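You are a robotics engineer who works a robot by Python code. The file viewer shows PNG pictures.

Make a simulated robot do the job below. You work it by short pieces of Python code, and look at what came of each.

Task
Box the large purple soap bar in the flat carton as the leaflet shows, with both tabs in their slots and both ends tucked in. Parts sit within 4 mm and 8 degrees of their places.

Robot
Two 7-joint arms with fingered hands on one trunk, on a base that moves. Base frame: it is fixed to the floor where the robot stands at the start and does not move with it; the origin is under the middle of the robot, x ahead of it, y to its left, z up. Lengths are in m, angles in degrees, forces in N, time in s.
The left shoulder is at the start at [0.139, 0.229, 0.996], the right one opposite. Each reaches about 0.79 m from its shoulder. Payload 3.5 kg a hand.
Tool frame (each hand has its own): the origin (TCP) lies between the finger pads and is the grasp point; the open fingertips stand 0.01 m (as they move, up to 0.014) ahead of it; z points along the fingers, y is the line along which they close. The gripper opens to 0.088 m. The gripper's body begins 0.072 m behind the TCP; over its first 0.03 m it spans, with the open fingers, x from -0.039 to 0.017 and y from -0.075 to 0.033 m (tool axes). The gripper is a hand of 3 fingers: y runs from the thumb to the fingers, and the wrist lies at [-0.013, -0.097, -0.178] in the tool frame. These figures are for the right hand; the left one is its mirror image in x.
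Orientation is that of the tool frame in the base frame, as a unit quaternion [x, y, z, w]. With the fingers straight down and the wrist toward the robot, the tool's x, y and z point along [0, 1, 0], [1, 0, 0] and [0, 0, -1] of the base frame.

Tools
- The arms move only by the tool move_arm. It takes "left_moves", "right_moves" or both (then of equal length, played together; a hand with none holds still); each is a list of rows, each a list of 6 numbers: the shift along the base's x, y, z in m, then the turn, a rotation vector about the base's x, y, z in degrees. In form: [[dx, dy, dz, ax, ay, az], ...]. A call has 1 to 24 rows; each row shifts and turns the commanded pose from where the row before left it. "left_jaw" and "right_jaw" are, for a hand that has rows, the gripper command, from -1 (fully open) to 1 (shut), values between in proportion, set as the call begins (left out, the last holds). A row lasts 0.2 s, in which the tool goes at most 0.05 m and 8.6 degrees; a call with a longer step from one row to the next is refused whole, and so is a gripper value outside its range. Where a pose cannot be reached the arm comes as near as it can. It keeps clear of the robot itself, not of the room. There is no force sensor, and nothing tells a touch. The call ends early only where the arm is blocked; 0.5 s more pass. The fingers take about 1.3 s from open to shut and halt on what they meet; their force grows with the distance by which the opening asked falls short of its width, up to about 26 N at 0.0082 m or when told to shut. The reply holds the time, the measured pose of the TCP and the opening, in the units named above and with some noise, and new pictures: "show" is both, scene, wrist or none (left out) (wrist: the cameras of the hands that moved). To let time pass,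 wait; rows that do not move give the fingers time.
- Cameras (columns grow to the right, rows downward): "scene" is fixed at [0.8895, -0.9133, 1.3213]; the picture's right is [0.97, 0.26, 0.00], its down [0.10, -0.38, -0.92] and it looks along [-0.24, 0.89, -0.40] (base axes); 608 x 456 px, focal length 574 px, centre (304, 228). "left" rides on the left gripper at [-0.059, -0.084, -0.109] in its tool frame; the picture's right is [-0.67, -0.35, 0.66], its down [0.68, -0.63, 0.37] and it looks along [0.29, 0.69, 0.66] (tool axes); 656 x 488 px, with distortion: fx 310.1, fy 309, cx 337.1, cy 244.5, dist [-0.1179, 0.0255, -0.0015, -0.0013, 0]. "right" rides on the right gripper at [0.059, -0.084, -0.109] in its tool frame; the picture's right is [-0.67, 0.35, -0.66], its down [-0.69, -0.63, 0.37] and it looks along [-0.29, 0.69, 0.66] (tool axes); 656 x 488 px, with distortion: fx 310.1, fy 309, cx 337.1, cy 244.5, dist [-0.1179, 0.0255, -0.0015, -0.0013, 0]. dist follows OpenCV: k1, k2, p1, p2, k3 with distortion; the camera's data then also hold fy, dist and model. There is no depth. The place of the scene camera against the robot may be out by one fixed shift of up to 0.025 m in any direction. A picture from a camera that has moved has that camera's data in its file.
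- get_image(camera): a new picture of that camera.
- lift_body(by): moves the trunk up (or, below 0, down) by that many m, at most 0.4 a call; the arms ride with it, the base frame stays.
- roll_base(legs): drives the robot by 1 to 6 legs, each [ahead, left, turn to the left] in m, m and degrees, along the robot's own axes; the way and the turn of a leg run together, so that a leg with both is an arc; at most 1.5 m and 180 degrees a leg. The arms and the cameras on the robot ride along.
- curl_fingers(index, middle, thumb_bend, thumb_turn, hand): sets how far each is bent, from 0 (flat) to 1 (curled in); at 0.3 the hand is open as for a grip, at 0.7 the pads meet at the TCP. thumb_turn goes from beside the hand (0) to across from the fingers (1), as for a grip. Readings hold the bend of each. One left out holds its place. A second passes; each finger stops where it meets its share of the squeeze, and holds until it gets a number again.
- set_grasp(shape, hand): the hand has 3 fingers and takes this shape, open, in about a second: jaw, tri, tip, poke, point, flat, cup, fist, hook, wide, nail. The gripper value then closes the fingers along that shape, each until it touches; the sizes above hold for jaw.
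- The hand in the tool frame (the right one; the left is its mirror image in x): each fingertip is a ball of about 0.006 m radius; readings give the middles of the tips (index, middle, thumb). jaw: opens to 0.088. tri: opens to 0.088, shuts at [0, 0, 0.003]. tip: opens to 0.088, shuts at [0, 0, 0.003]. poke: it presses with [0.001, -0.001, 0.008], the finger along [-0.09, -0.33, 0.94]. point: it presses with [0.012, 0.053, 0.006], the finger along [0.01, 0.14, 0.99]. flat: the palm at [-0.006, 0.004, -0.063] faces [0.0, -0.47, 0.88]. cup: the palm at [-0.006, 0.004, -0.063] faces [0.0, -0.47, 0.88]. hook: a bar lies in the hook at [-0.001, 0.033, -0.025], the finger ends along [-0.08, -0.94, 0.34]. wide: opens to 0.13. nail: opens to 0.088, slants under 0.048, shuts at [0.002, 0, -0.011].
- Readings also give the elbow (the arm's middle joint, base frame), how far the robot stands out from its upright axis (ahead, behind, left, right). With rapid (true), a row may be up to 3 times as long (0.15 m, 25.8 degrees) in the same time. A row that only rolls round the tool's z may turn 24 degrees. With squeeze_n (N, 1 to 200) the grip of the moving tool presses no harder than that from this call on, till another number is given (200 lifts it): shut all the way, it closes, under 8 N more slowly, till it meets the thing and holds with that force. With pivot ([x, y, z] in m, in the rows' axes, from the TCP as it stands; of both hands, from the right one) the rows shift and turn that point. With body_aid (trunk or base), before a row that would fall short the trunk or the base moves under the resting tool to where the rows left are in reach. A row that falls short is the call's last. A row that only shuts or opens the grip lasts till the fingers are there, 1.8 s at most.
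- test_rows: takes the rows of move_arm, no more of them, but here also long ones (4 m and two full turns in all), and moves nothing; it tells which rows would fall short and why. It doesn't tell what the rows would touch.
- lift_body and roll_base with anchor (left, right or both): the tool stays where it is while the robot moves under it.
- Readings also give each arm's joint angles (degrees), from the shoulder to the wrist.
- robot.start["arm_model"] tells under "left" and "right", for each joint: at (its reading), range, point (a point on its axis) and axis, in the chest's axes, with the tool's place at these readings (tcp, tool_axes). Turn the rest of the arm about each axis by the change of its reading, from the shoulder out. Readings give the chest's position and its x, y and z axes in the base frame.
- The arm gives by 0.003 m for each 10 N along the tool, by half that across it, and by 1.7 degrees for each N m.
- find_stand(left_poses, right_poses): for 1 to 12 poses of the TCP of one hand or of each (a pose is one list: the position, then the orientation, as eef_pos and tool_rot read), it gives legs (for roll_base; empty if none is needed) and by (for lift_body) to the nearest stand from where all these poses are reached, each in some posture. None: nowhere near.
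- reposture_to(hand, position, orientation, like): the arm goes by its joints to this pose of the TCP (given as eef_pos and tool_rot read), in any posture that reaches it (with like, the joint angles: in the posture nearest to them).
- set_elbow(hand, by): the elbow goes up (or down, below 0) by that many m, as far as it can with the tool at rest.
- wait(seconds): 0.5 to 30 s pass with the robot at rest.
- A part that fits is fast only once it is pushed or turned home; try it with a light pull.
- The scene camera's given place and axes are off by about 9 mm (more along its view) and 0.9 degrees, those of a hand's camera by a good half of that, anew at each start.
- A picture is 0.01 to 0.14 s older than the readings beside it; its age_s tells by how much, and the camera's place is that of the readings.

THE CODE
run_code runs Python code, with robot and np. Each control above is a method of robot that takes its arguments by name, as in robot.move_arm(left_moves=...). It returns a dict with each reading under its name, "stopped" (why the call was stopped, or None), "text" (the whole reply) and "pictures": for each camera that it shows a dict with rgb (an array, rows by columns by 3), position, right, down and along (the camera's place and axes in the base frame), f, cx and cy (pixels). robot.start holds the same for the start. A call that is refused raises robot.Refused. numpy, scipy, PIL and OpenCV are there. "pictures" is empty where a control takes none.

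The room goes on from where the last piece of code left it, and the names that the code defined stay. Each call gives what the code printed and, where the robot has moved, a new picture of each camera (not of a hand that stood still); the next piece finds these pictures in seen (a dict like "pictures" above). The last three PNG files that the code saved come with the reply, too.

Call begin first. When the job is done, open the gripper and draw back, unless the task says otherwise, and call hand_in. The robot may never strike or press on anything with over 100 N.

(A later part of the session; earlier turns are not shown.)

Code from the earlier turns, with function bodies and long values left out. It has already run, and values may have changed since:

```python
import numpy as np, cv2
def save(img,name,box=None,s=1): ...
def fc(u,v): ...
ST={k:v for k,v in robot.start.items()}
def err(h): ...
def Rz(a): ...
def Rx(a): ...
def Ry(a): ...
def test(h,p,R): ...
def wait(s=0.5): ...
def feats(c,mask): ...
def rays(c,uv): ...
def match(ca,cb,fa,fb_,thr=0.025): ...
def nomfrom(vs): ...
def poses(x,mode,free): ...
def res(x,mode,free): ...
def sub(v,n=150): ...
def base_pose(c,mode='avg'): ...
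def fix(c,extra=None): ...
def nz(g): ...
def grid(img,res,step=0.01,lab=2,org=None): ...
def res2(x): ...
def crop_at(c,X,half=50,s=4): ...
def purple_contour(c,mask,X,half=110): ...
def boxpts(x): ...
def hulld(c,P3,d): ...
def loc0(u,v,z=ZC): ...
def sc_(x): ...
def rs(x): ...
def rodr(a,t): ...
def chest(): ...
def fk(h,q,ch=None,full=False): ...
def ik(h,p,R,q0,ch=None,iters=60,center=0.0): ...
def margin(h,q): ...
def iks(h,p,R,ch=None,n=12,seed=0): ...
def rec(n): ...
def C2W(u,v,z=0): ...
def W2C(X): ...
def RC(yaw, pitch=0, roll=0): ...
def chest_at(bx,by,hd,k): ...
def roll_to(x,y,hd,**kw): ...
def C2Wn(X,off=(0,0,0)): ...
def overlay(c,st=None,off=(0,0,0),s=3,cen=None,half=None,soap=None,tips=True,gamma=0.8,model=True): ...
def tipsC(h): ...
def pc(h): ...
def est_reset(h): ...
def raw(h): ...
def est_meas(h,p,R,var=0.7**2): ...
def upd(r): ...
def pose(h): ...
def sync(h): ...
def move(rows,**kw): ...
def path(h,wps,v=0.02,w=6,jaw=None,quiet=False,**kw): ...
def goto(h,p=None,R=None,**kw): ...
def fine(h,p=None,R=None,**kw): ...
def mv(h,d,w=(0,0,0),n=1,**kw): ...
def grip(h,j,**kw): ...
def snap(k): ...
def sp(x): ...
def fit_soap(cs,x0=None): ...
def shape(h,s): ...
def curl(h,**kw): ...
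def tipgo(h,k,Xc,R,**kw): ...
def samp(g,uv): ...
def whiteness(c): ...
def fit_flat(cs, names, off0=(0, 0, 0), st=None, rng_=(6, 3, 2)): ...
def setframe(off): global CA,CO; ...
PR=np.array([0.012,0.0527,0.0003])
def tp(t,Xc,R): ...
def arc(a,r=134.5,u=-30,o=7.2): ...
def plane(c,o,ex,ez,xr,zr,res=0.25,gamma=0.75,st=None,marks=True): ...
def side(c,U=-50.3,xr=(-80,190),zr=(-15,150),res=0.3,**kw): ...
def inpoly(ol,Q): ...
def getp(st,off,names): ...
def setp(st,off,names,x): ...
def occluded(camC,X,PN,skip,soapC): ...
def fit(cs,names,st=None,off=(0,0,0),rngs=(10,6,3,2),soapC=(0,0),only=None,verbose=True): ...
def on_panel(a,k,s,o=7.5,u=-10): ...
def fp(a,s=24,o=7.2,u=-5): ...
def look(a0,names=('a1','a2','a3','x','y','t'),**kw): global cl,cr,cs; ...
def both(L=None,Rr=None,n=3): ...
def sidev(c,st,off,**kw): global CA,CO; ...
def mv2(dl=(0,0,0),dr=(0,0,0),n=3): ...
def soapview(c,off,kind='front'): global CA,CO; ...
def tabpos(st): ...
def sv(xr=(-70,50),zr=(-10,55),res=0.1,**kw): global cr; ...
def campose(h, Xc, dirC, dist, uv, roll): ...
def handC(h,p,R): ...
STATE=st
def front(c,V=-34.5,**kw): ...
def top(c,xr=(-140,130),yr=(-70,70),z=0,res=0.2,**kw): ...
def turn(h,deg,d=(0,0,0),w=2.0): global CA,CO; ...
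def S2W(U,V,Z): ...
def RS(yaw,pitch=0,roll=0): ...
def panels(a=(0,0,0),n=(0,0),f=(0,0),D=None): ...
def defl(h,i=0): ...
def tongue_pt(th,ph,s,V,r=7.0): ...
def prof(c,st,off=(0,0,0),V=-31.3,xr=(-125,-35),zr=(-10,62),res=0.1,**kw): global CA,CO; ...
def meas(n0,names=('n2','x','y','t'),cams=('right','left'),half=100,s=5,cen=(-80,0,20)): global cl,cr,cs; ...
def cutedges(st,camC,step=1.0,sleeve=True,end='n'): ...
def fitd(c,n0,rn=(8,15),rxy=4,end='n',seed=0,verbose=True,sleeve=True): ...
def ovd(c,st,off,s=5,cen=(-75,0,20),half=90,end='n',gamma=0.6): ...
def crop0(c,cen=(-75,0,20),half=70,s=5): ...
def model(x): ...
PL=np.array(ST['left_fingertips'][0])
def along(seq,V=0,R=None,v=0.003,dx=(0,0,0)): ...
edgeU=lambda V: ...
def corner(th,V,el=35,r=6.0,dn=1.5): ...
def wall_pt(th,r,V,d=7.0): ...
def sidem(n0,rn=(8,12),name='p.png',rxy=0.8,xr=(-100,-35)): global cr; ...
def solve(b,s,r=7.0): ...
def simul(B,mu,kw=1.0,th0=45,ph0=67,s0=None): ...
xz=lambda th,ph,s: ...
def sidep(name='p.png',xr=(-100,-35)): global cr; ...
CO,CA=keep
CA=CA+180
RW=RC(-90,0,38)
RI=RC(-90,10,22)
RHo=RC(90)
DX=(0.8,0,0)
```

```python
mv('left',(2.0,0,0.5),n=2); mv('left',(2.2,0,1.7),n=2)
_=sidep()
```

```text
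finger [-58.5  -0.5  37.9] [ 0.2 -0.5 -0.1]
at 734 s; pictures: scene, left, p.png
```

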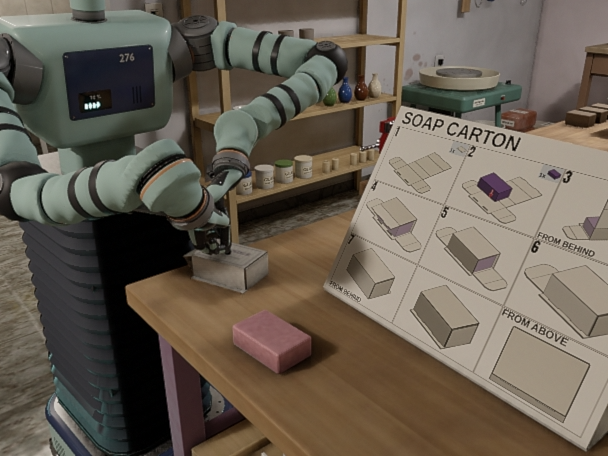

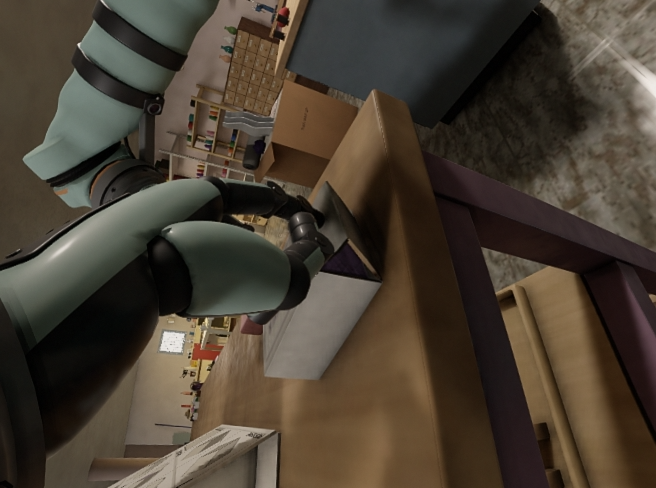

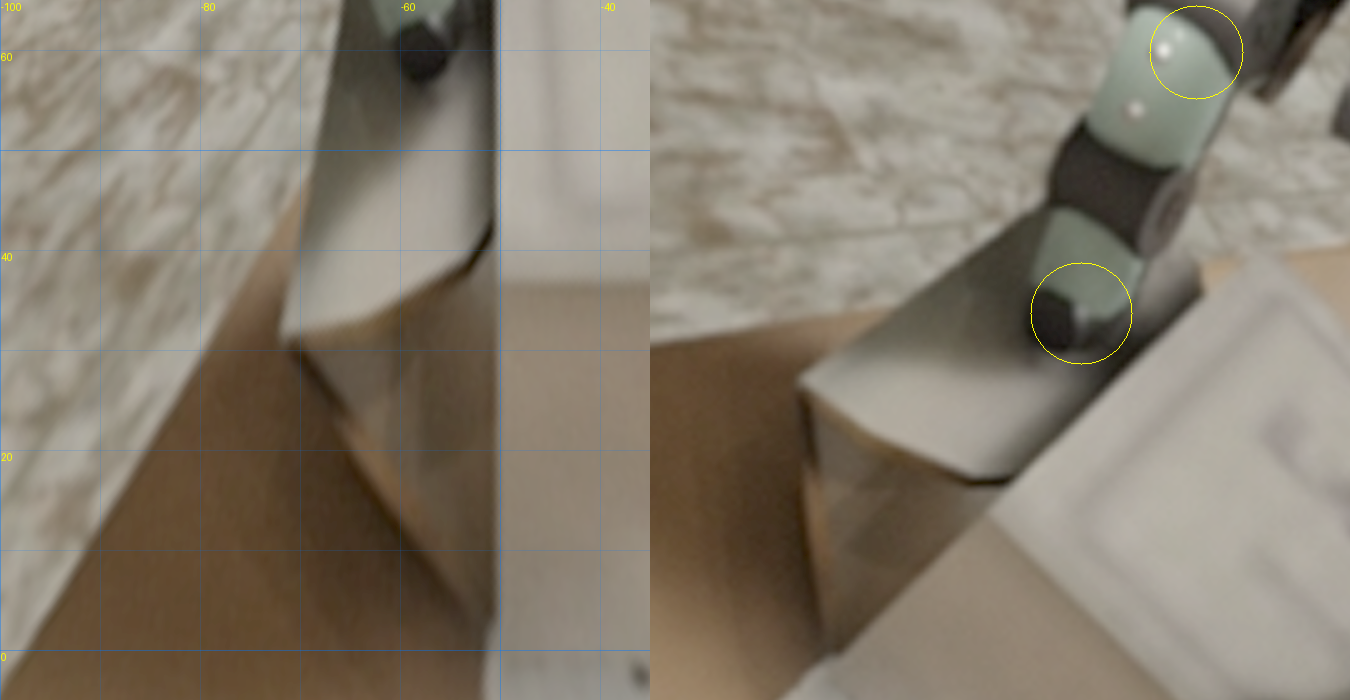

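```python
mv('left',(1.2,0,1.2),n=2); mv('left',(1.3,0,1.5),n=2)
mv('left',(0.5,0,3),n=3); mv('left',(-2,0,8),n=3); wait(0.5)
_=sidep()
```

```text
finger [-57.3  -0.   51.6] [ 0.1 -0.4  0. ]
at 738 s; pictures: scene, left, p.png
```

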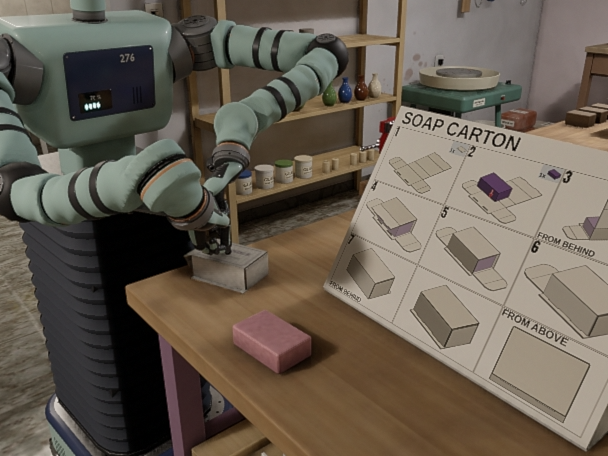

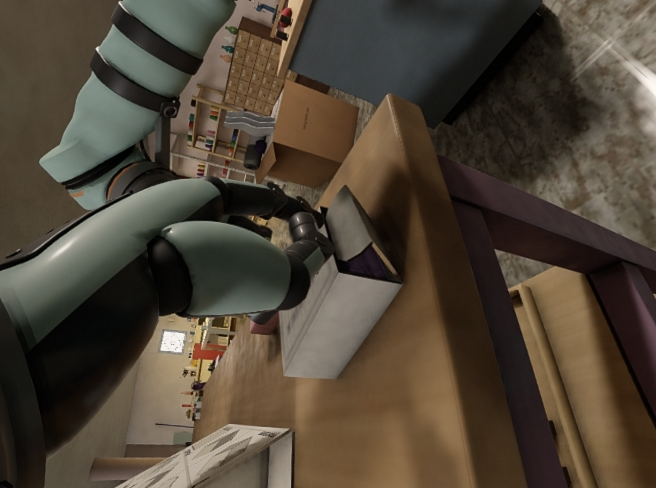

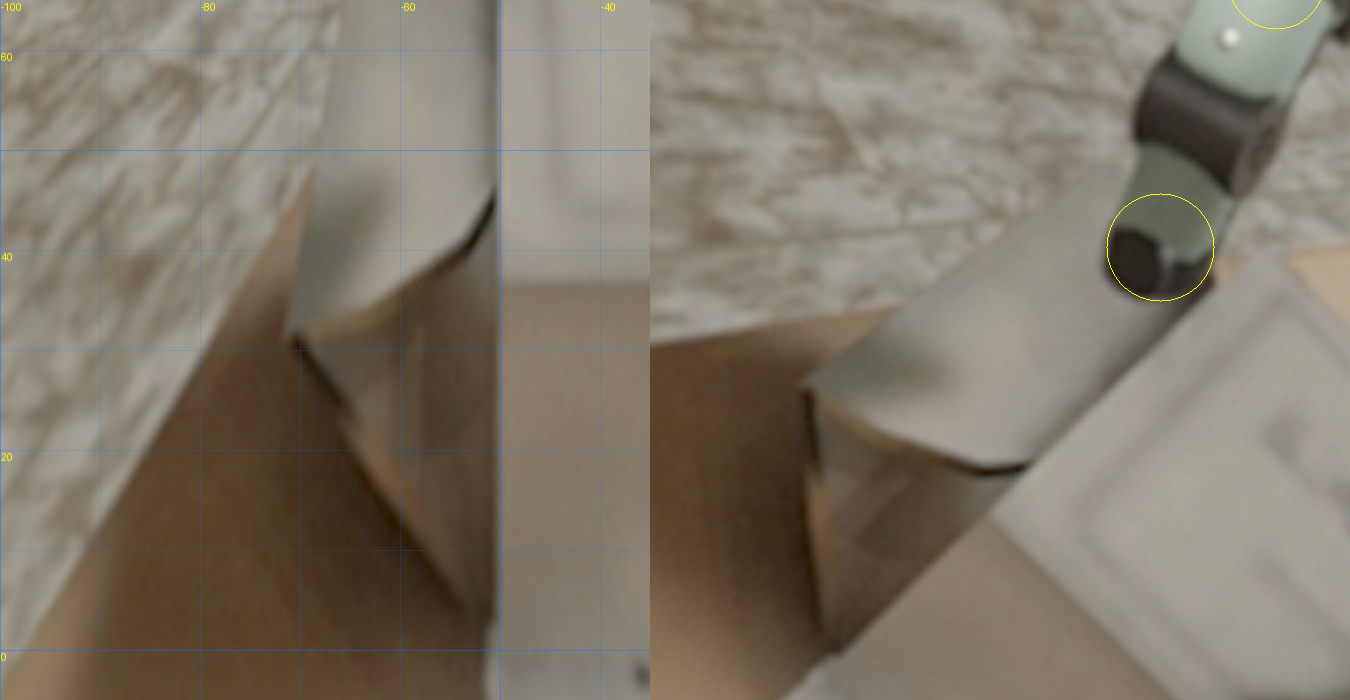

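```python
cl=snap('left'); s2,o2=fitd(cl,[56,107],rn=(4,6))
keep=(CO.copy(),CA); setframe(o2)
a=plane(cl,(-45,0,0),(0,1,0),(0,0,1),(-40,45),(-8,48),0.12,marks=False,gamma=0.5); CO,CA=keep
save(np.hstack([ovd(cl,s2,o2,half=50,s=7,cen=(-55,20,20),gamma=0.5)]),'l.png'); save(a,'a.png')
path('left',[tp(PL,(-85,2,54),RI),tp(PL,(-92,2,35),RW)],v=0.005,w=3)
fine('left',*tp(PL,wall_pt(56,29,0,d=12)+DX,RW),v=0.004)
path('left',[tp(PL,wall_pt(t,29,0)+DX,RW) for t in(56,63,70,78)],v=0.0015)
mv('left',(4,0,0.7),n=4)
_=sidep()
```

```text
left wall 52.5 tongue 113.0 off -1.5 1.7 score 40.2
left C [-83.3  53.6  41.6] raw [-83.1  53.7  41. ] err [ 0.1 -0.  -0.6] [-0.1  0.1  0. ] w 0.0804
left C [-67.   51.9  25.6] raw [-66.   52.7  25.9] err [0.4 0.2 0.1] [ 0.1 -0.   0. ] w 0.0804
left C [-54.3  51.4  34.9] raw [-55.2  50.8  34.5] err [-0.3 -0.1 -0.1] [ 0.1 -0.  -0.1] w 0.0
finger [-59.2  -1.4  28.6] [ 0.1 -1.   0.3]
at 748 s; pictures: scene, left, l.png, a.png, p.png
```

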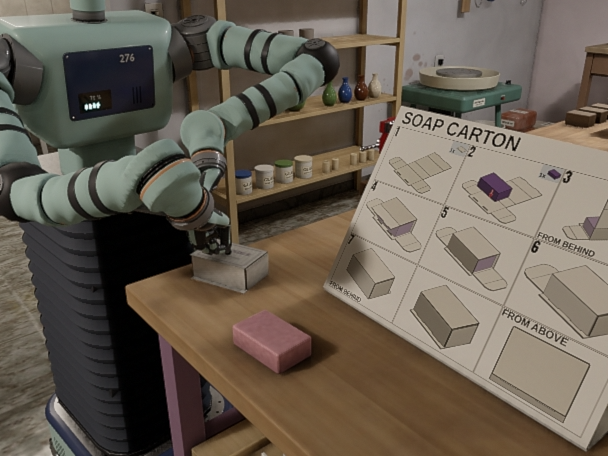

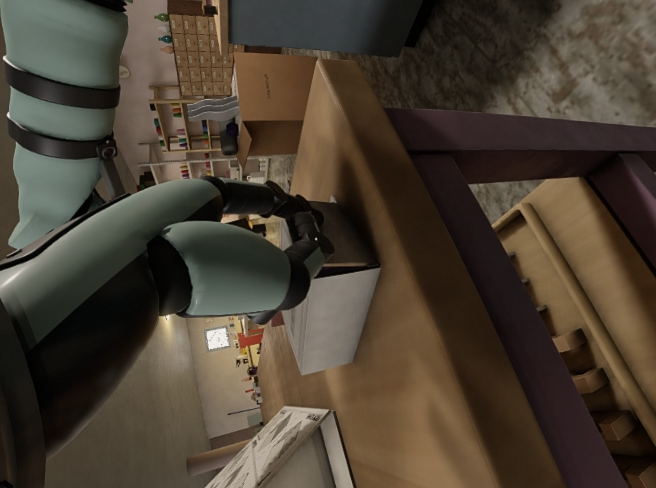

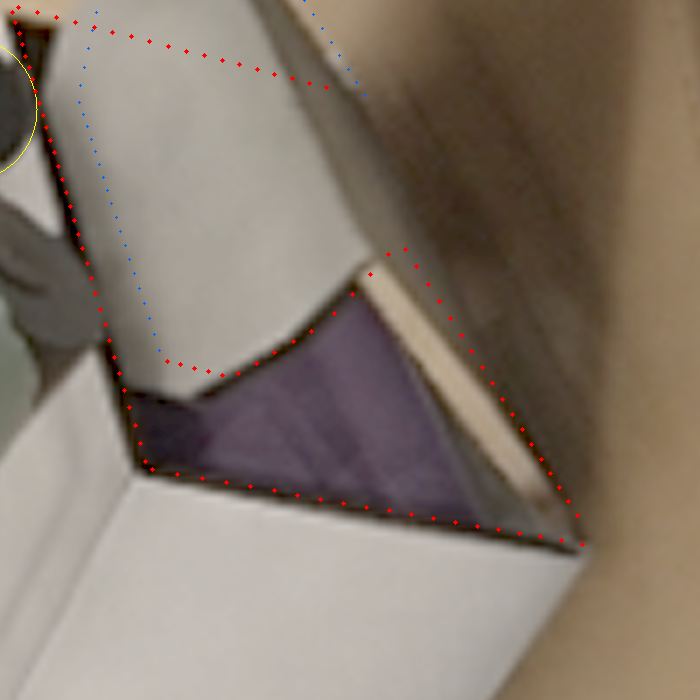

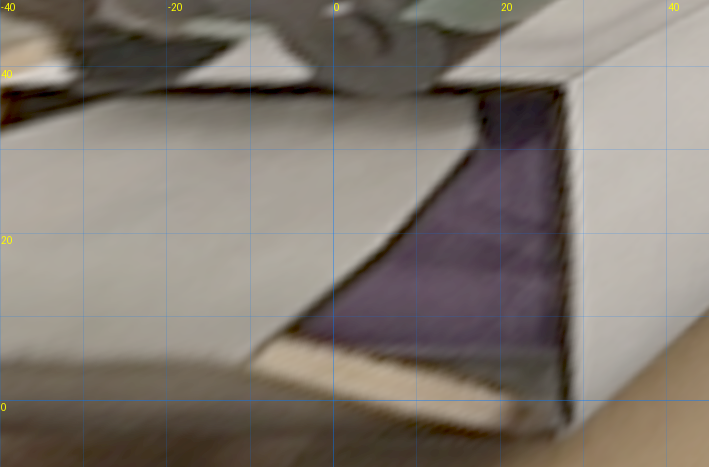

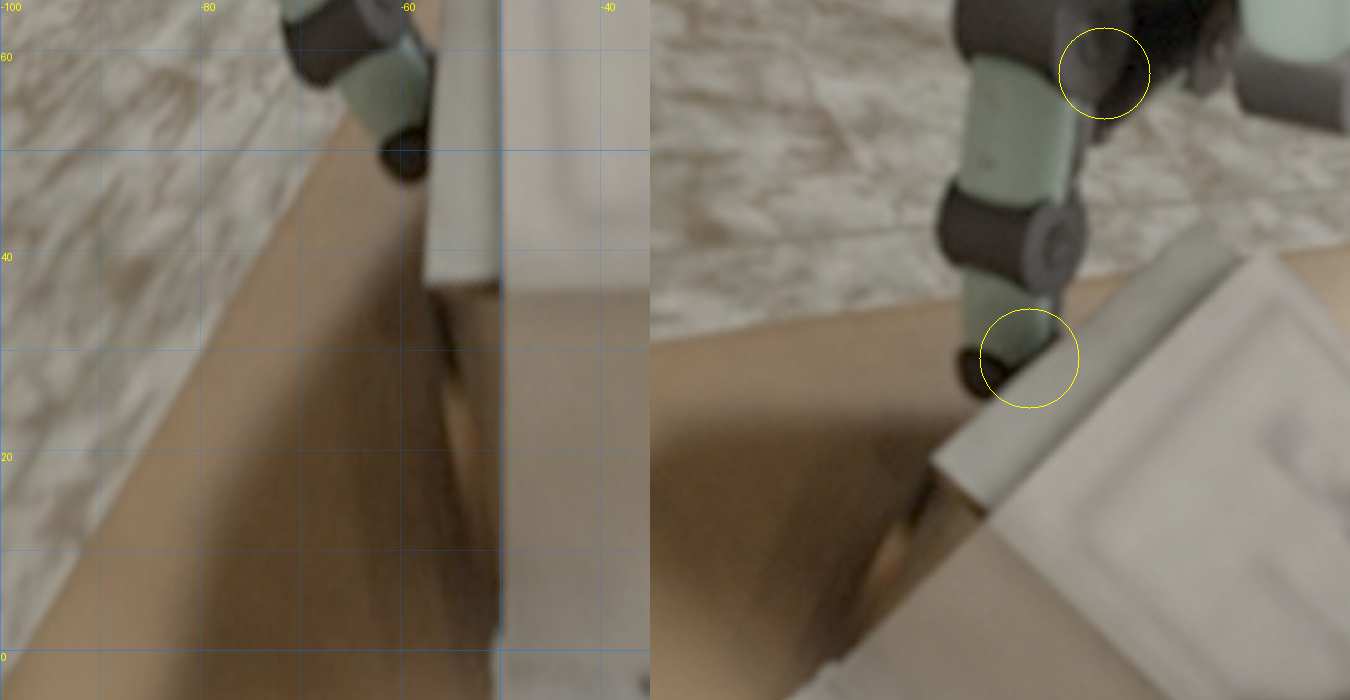

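```python
mv('left',(5.5,0,0.4),n=6); wait(0.5)
_=sidep('p0.png')
mv('left',(1.6,0,0),n=3); wait(0.5)
_=sidep('p1.png'); print(defl('right'),W2C(raw('left')[0]).round(1),pc('left'))
mv('left',(-15,0,0),n=7); wait(1.0)
_=sidep()
```

```text
finger [-54.2  -1.5  29.2] [ 0.1 -1.   0.3]
finger [-53.5  -0.8  28.3] [-0.5 -0.2 -0.7]
[ 0.6  0.6 -0.1] [-45.1  51.   36.6] [-44.1  51.   36.3]
finger [-67.3  -0.1  28.9] [0.4 0.2 0.2]
at 754 s; pictures: scene, right, left, p0.png, p1.png, p.png
```

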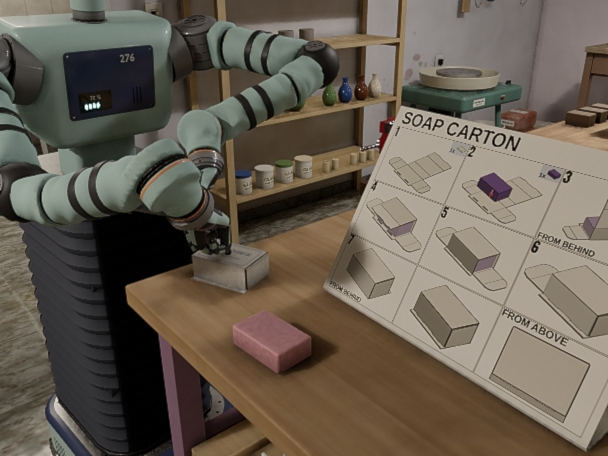

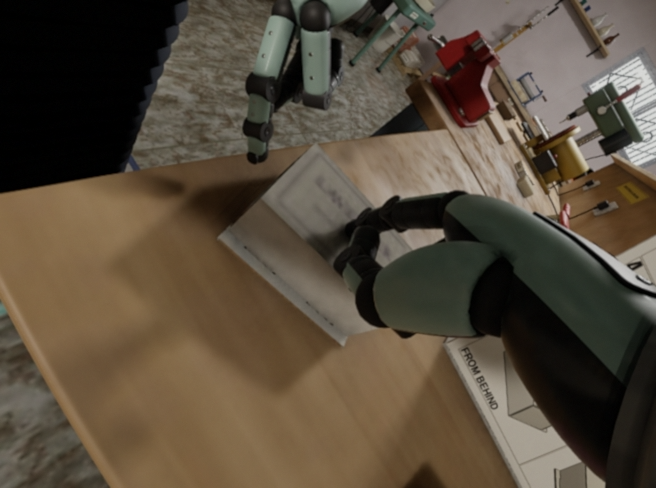

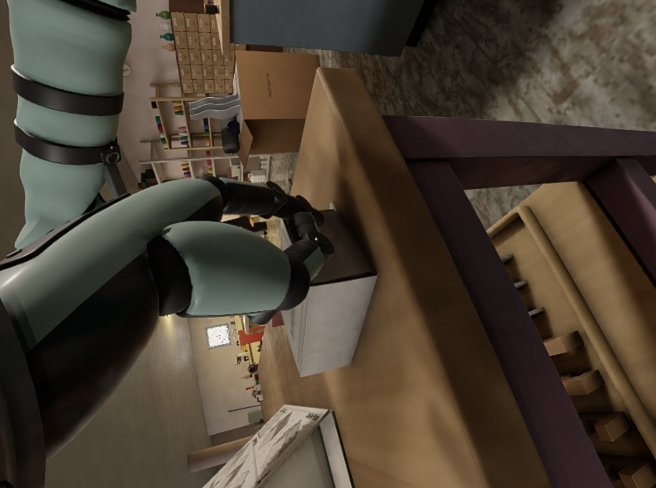

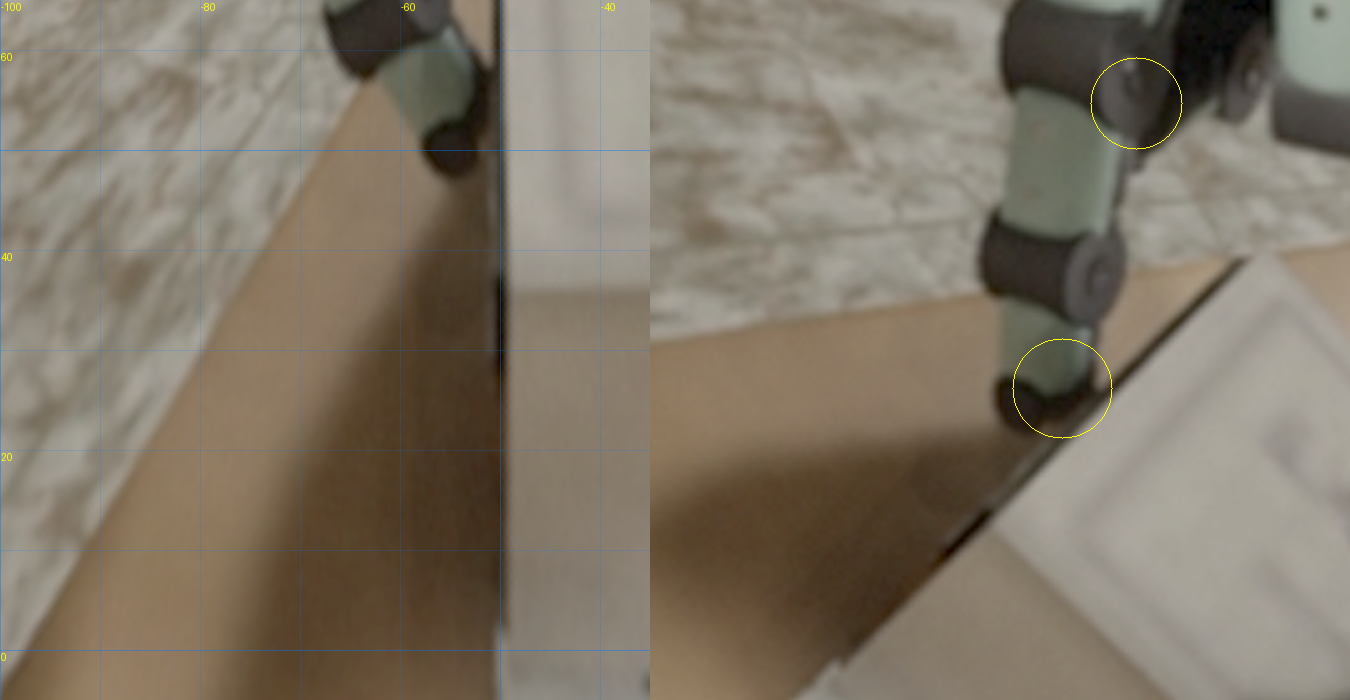

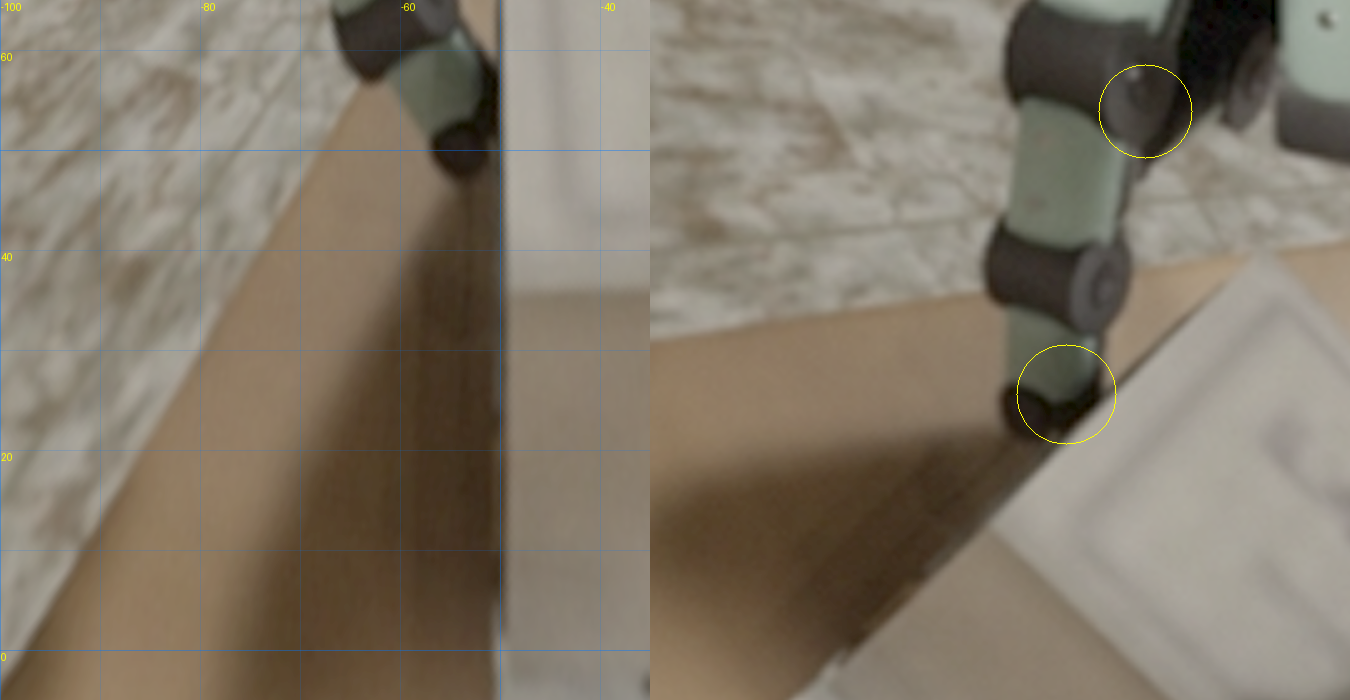

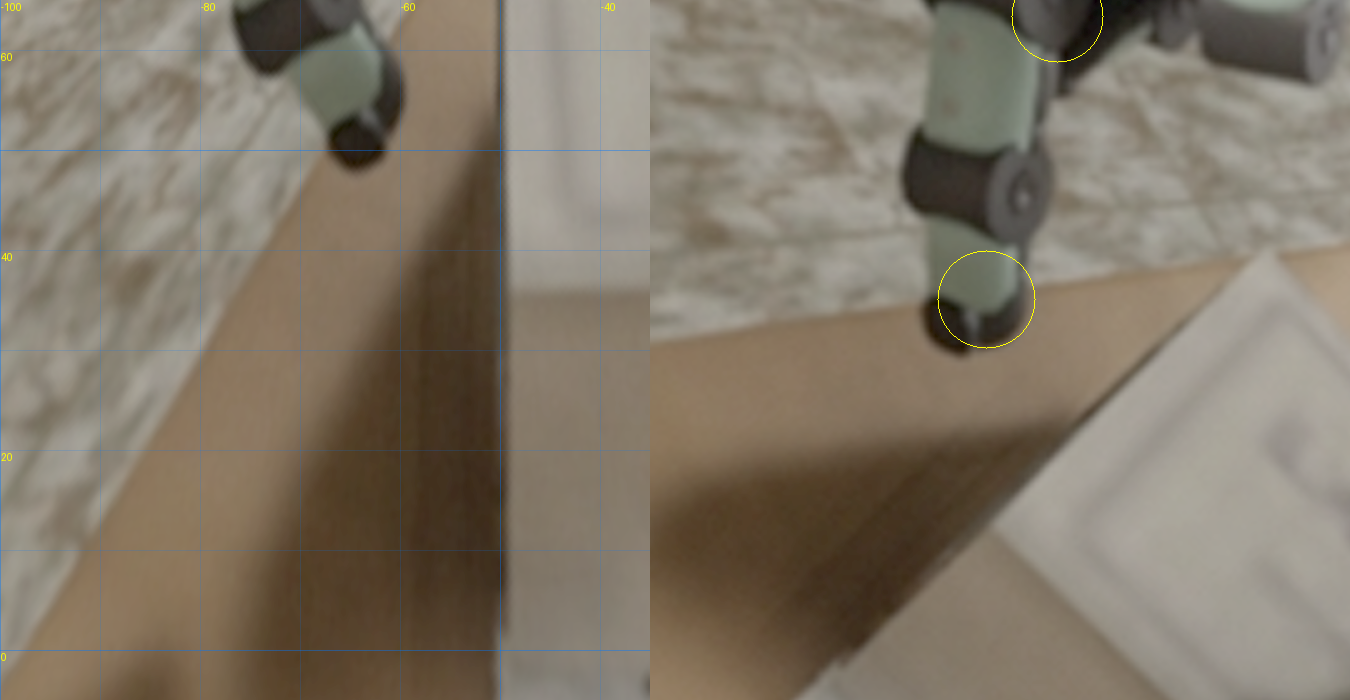

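```python
STATE['n']=[90,90]
mv('right',(0,0,10),n=4)
path('left',[tp(PL,(-90,20,50),RW),tp(PL,(-60,90,80),RC(-85,0,10))],v=0.012,w=4)
goto('right',*tp(PR,(45,-30,75),RHo),v=0.012)
goto('left',*tp(PL,(20,70,70),RC(-80,0,0)),v=0.012,w=4)
wait(1.0); A=[snap(k) for k in('right','left','scene')]
wait(20); Bv=[snap(k) for k in('right','left','scene')]
st,off=fit(Bv,['x','y','t','a1','a2','a3'],STATE); setframe(off)
save(np.hstack([overlay(c,s=4,cen=C2W(-10,-5,20),half=90,model=False,tips=False,gamma=0.65) for c in(A[0],Bv[0])]),'r.png')
save(np.hstack([overlay(c,s=4,cen=C2W(-10,5,20),half=90,model=False,tips=False,gamma=0.65) for c in(A[1],Bv[1])]),'l.png')
save(np.hstack([overlay(c,s=7,cen=C2W(0,0,20),half=50,model=False,tips=False,gamma=0.7) for c in(A[2],Bv[2])]),'s.png')
```

```text
left C [-52.9 141.5  82.8] raw [-52.8 141.3  83. ] err [ 0.3 -1.   0.7] [ 0.1 -0.   0.3] w 0.0807
right C [ 57.  -83.1  75.1] raw [ 56.7 -83.9  74.8] err [-0.3 -0.4 -0.2] [-0.2 -0.  -0. ] w 0.0
left C [ 22.1 123.4  70. ] raw [ 22.1 123.8  69.9] err [ 0.1  0.7 -0.2] [-0.2  0.  -0.1] w 0.0807
{'x': (0.8, 0.2), 'y': (0.9, 0.1), 't': (0.6, 0.2), 'a1': (91.1, 1.7), 'a2': (91.2, 1.6), 'a3': (76.7, 2.3)} n 421 res 0.55
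at 783 s; pictures: scene, right, left, r.png, l.png, s.png
```

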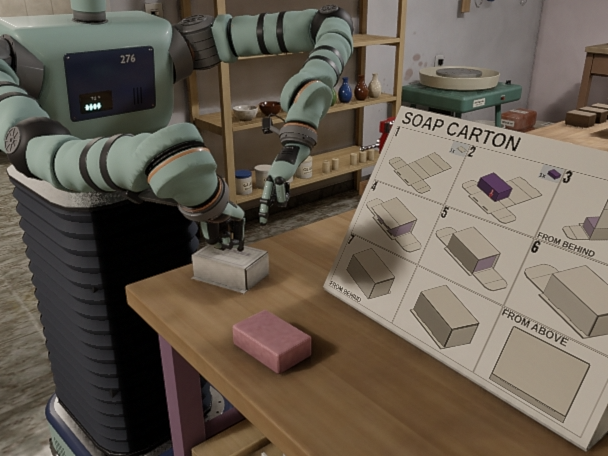

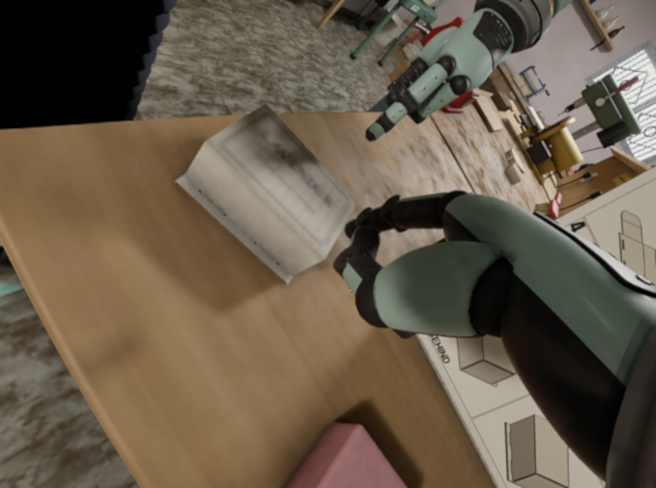

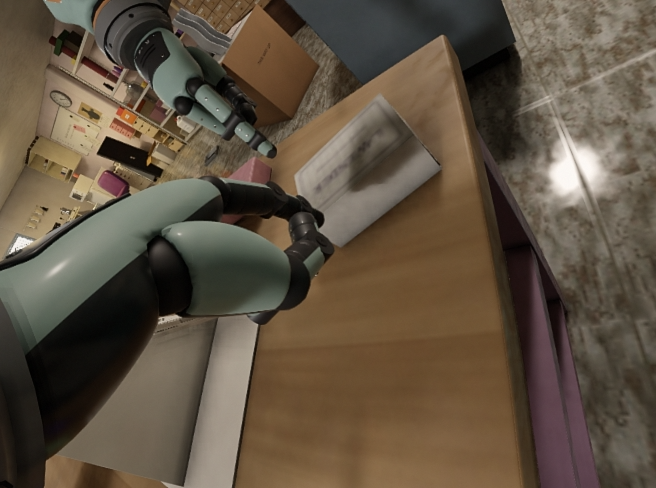

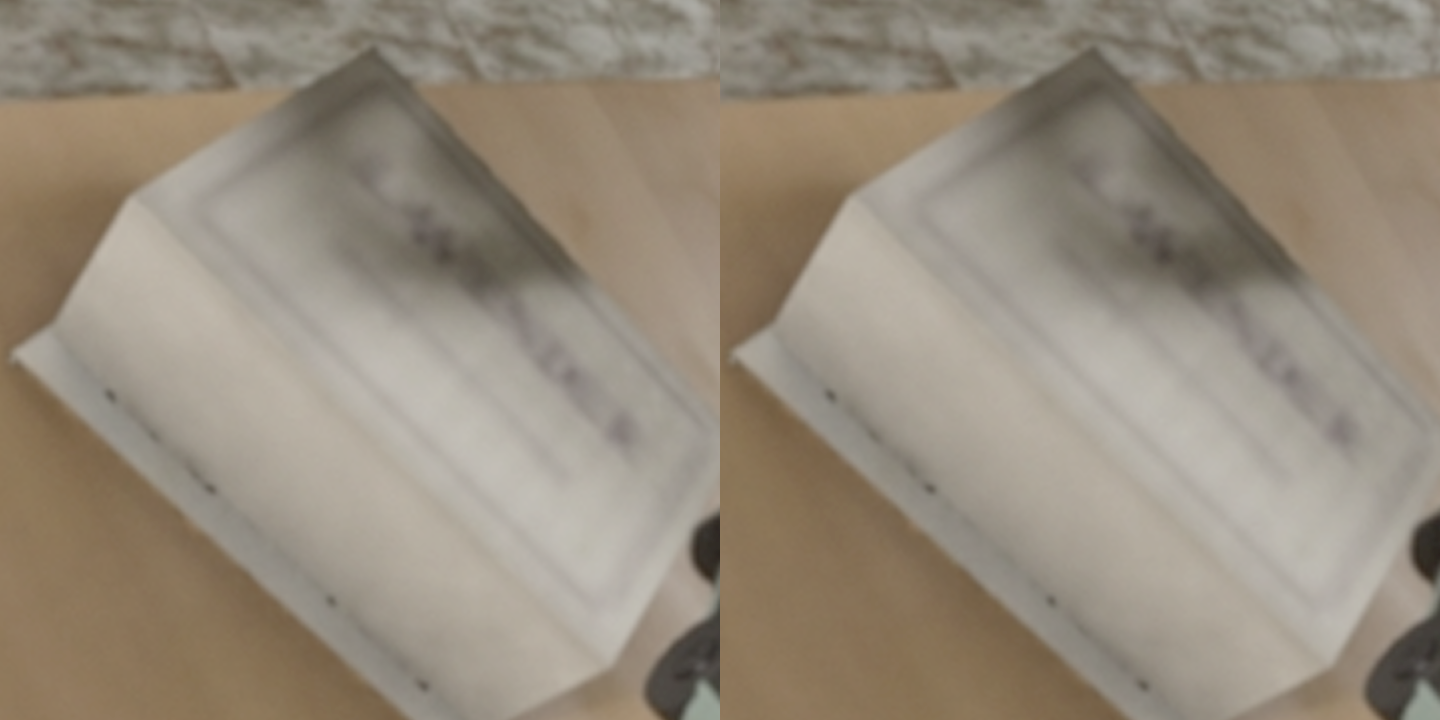

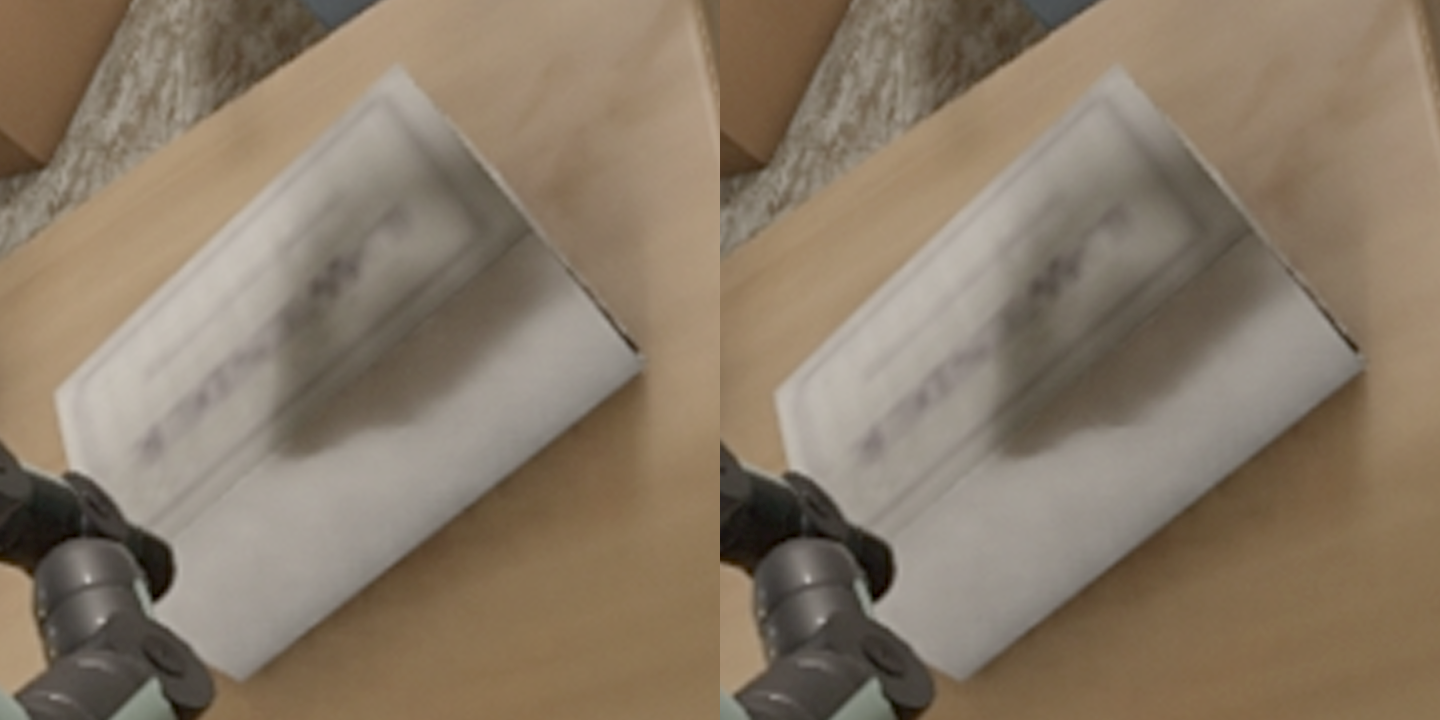

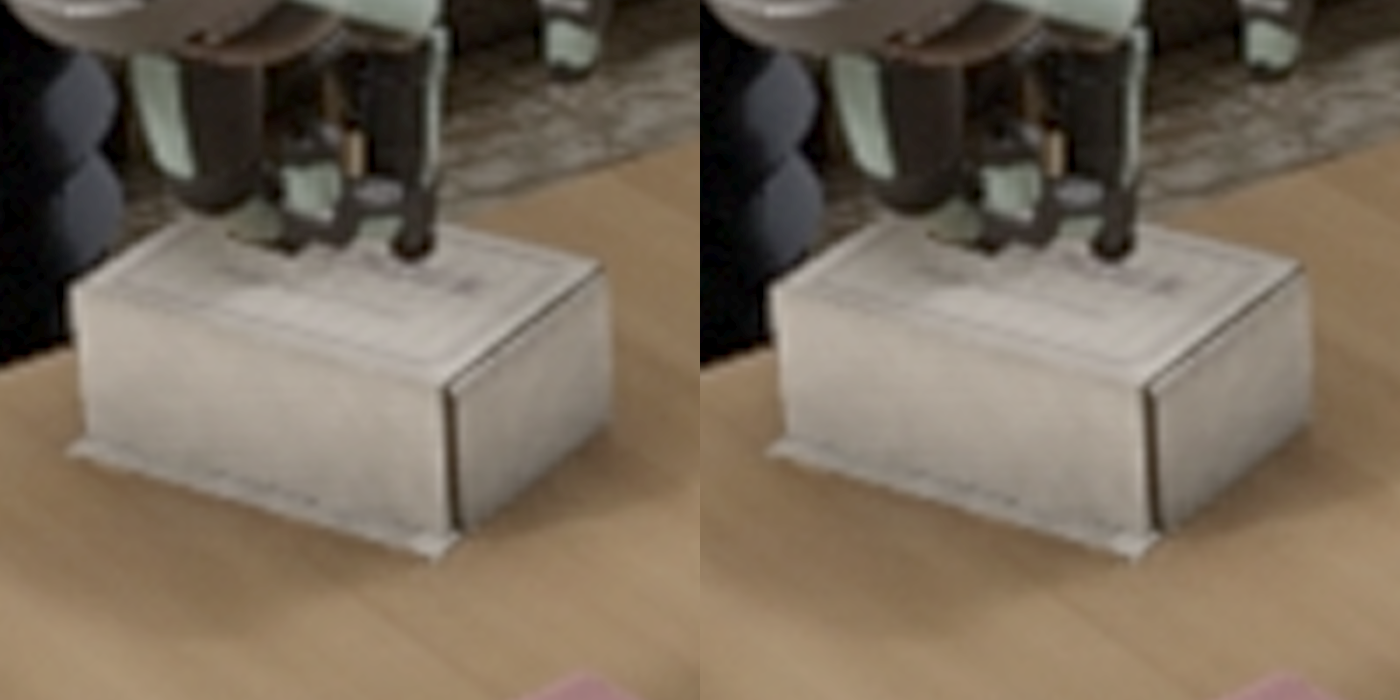

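```python
goto('right',*tp(PR,(99,-22,75),RHo),v=0.012); wait(0.5); snap('right')
cr=snap('right'); st,off=fit([cr],['x','y','t'],STATE)
keep=(CO.copy(),CA); setframe(off)
a=plane(cr,(0,-31.3,0),(1,0,0),(0,0,1),(25,70),(-10,60),0.1,marks=False,gamma=0.65)
b=plane(cr,(0,-34.5,0),(1,0,0),(0,0,1),(-60,60),(-14,46),0.1,marks=False,gamma=0.65)
CO,CA=keep
save(a,'far.png'); save(b,'front.png'); save(overlay(cr,off=off,s=4,cen=C2W(10,-5,20),half=100,tips=False,gamma=0.65),'r.png')
```

```text
t: 784.2
 ['right hand out of reach, approached as far as the arm can: row 2 (row 2: the arm is stretched; short by 0.01 m and 0.0 degrees)']
{'x': (-0.4, 0.1), 'y': (-0.9, 0.1), 't': (0.1, 0.2)} n 166 res 0.27
at 785 s; pictures: scene, right, far.png, front.png, r.png
```

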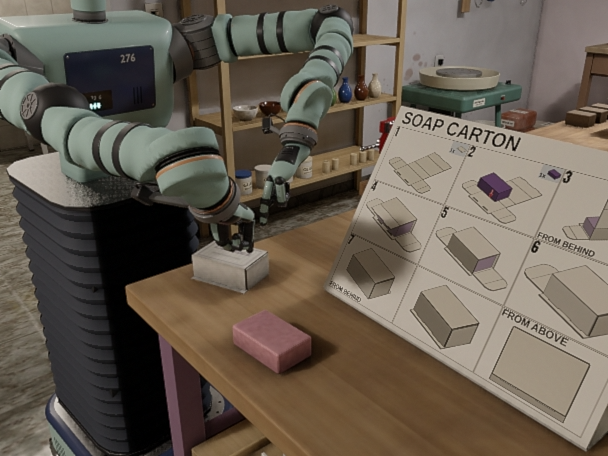

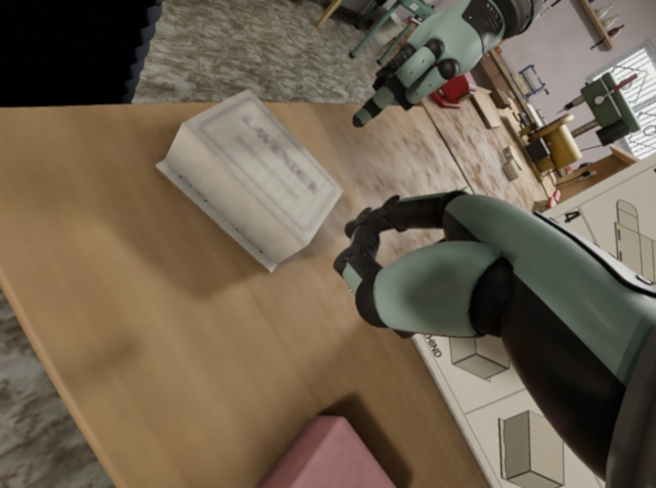

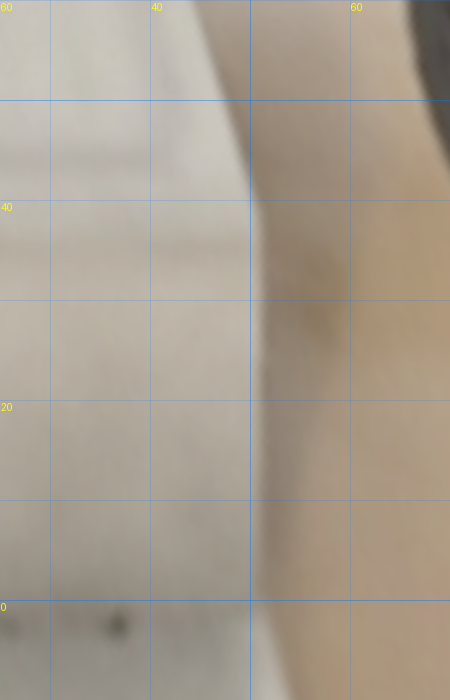

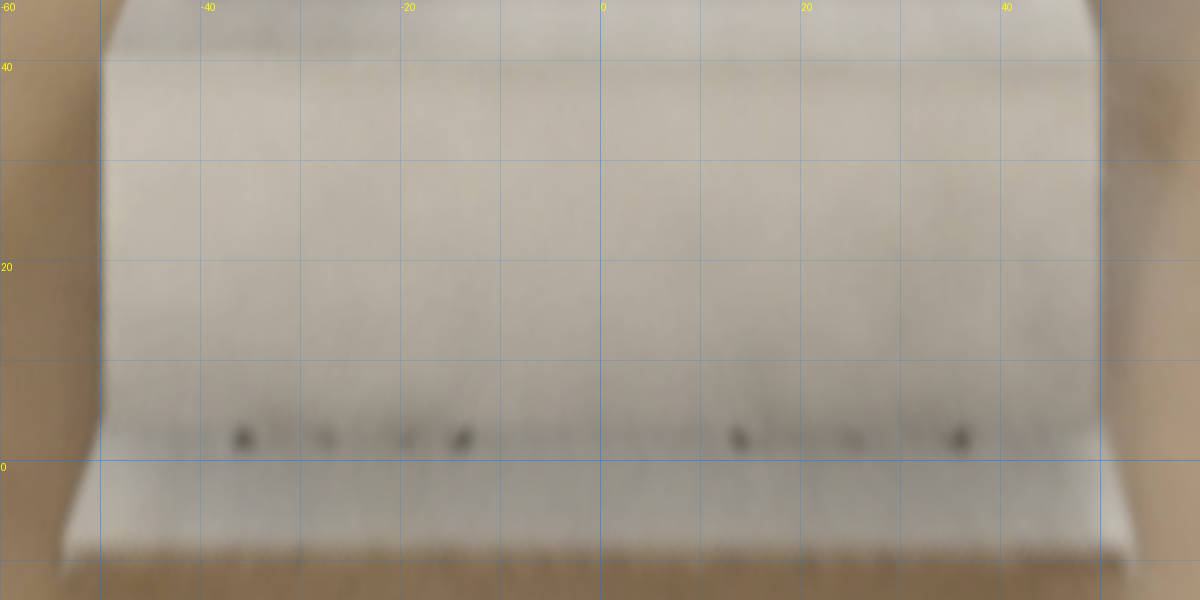

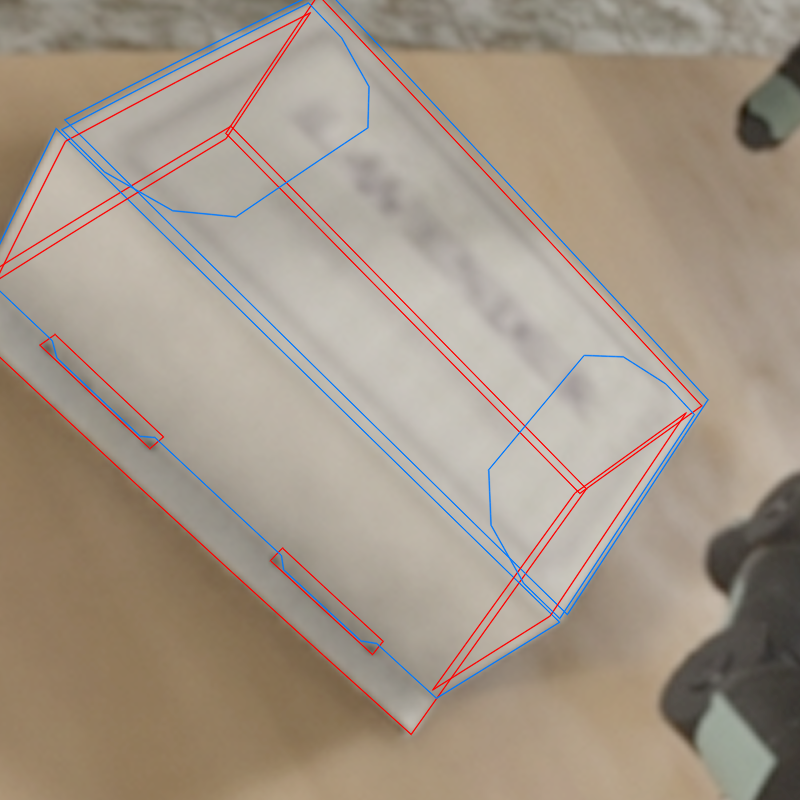

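```python
sync('right')
path('right',[(C2W(20,-100,120),RC(85)),(C2W(-50,-150,170),RC(75))],v=0.02,w=4)
path('left',[(C2W(0,150,120),RC(-80)),(C2W(-30,200,170),RC(-75))],v=0.02,w=4)
for h in('left','right'): shape(h,'jaw'); grip(h,-1,squeeze_n=200)
wait(3)
print(pc('left'),pc('right'),ST['left_width'],ST['right_width'])
cs=snap('scene'); s0=robot.start['pictures']['scene']['rgb']
save(np.hstack([s0,cs['rgb']]),'cmp.png',s=1.2)
save(overlay(cs,s=8,cen=C2W(0,0,20),half=52,model=False,tips=False,gamma=0.75),'s.png')
```

```text
right C [ -51.8 -149.8  169.9] raw [ -52.1 -149.8  169.9] err [-1.7  0.6 -0.1] [-0.2  0.   0.1] w 0.0
left C [-31.2 202.7 171. ] raw [-31.3 203.1 171.1] err [-0.5  2.9  1. ] [ 0.2 -0.2 -0.2] w 0.0807
[-30.8 201.3 170.7] [ -51.9 -149.7  170.8] 0.0827 0.0833
at 795 s; pictures: scene, right, left, cmp.png, s.png
```

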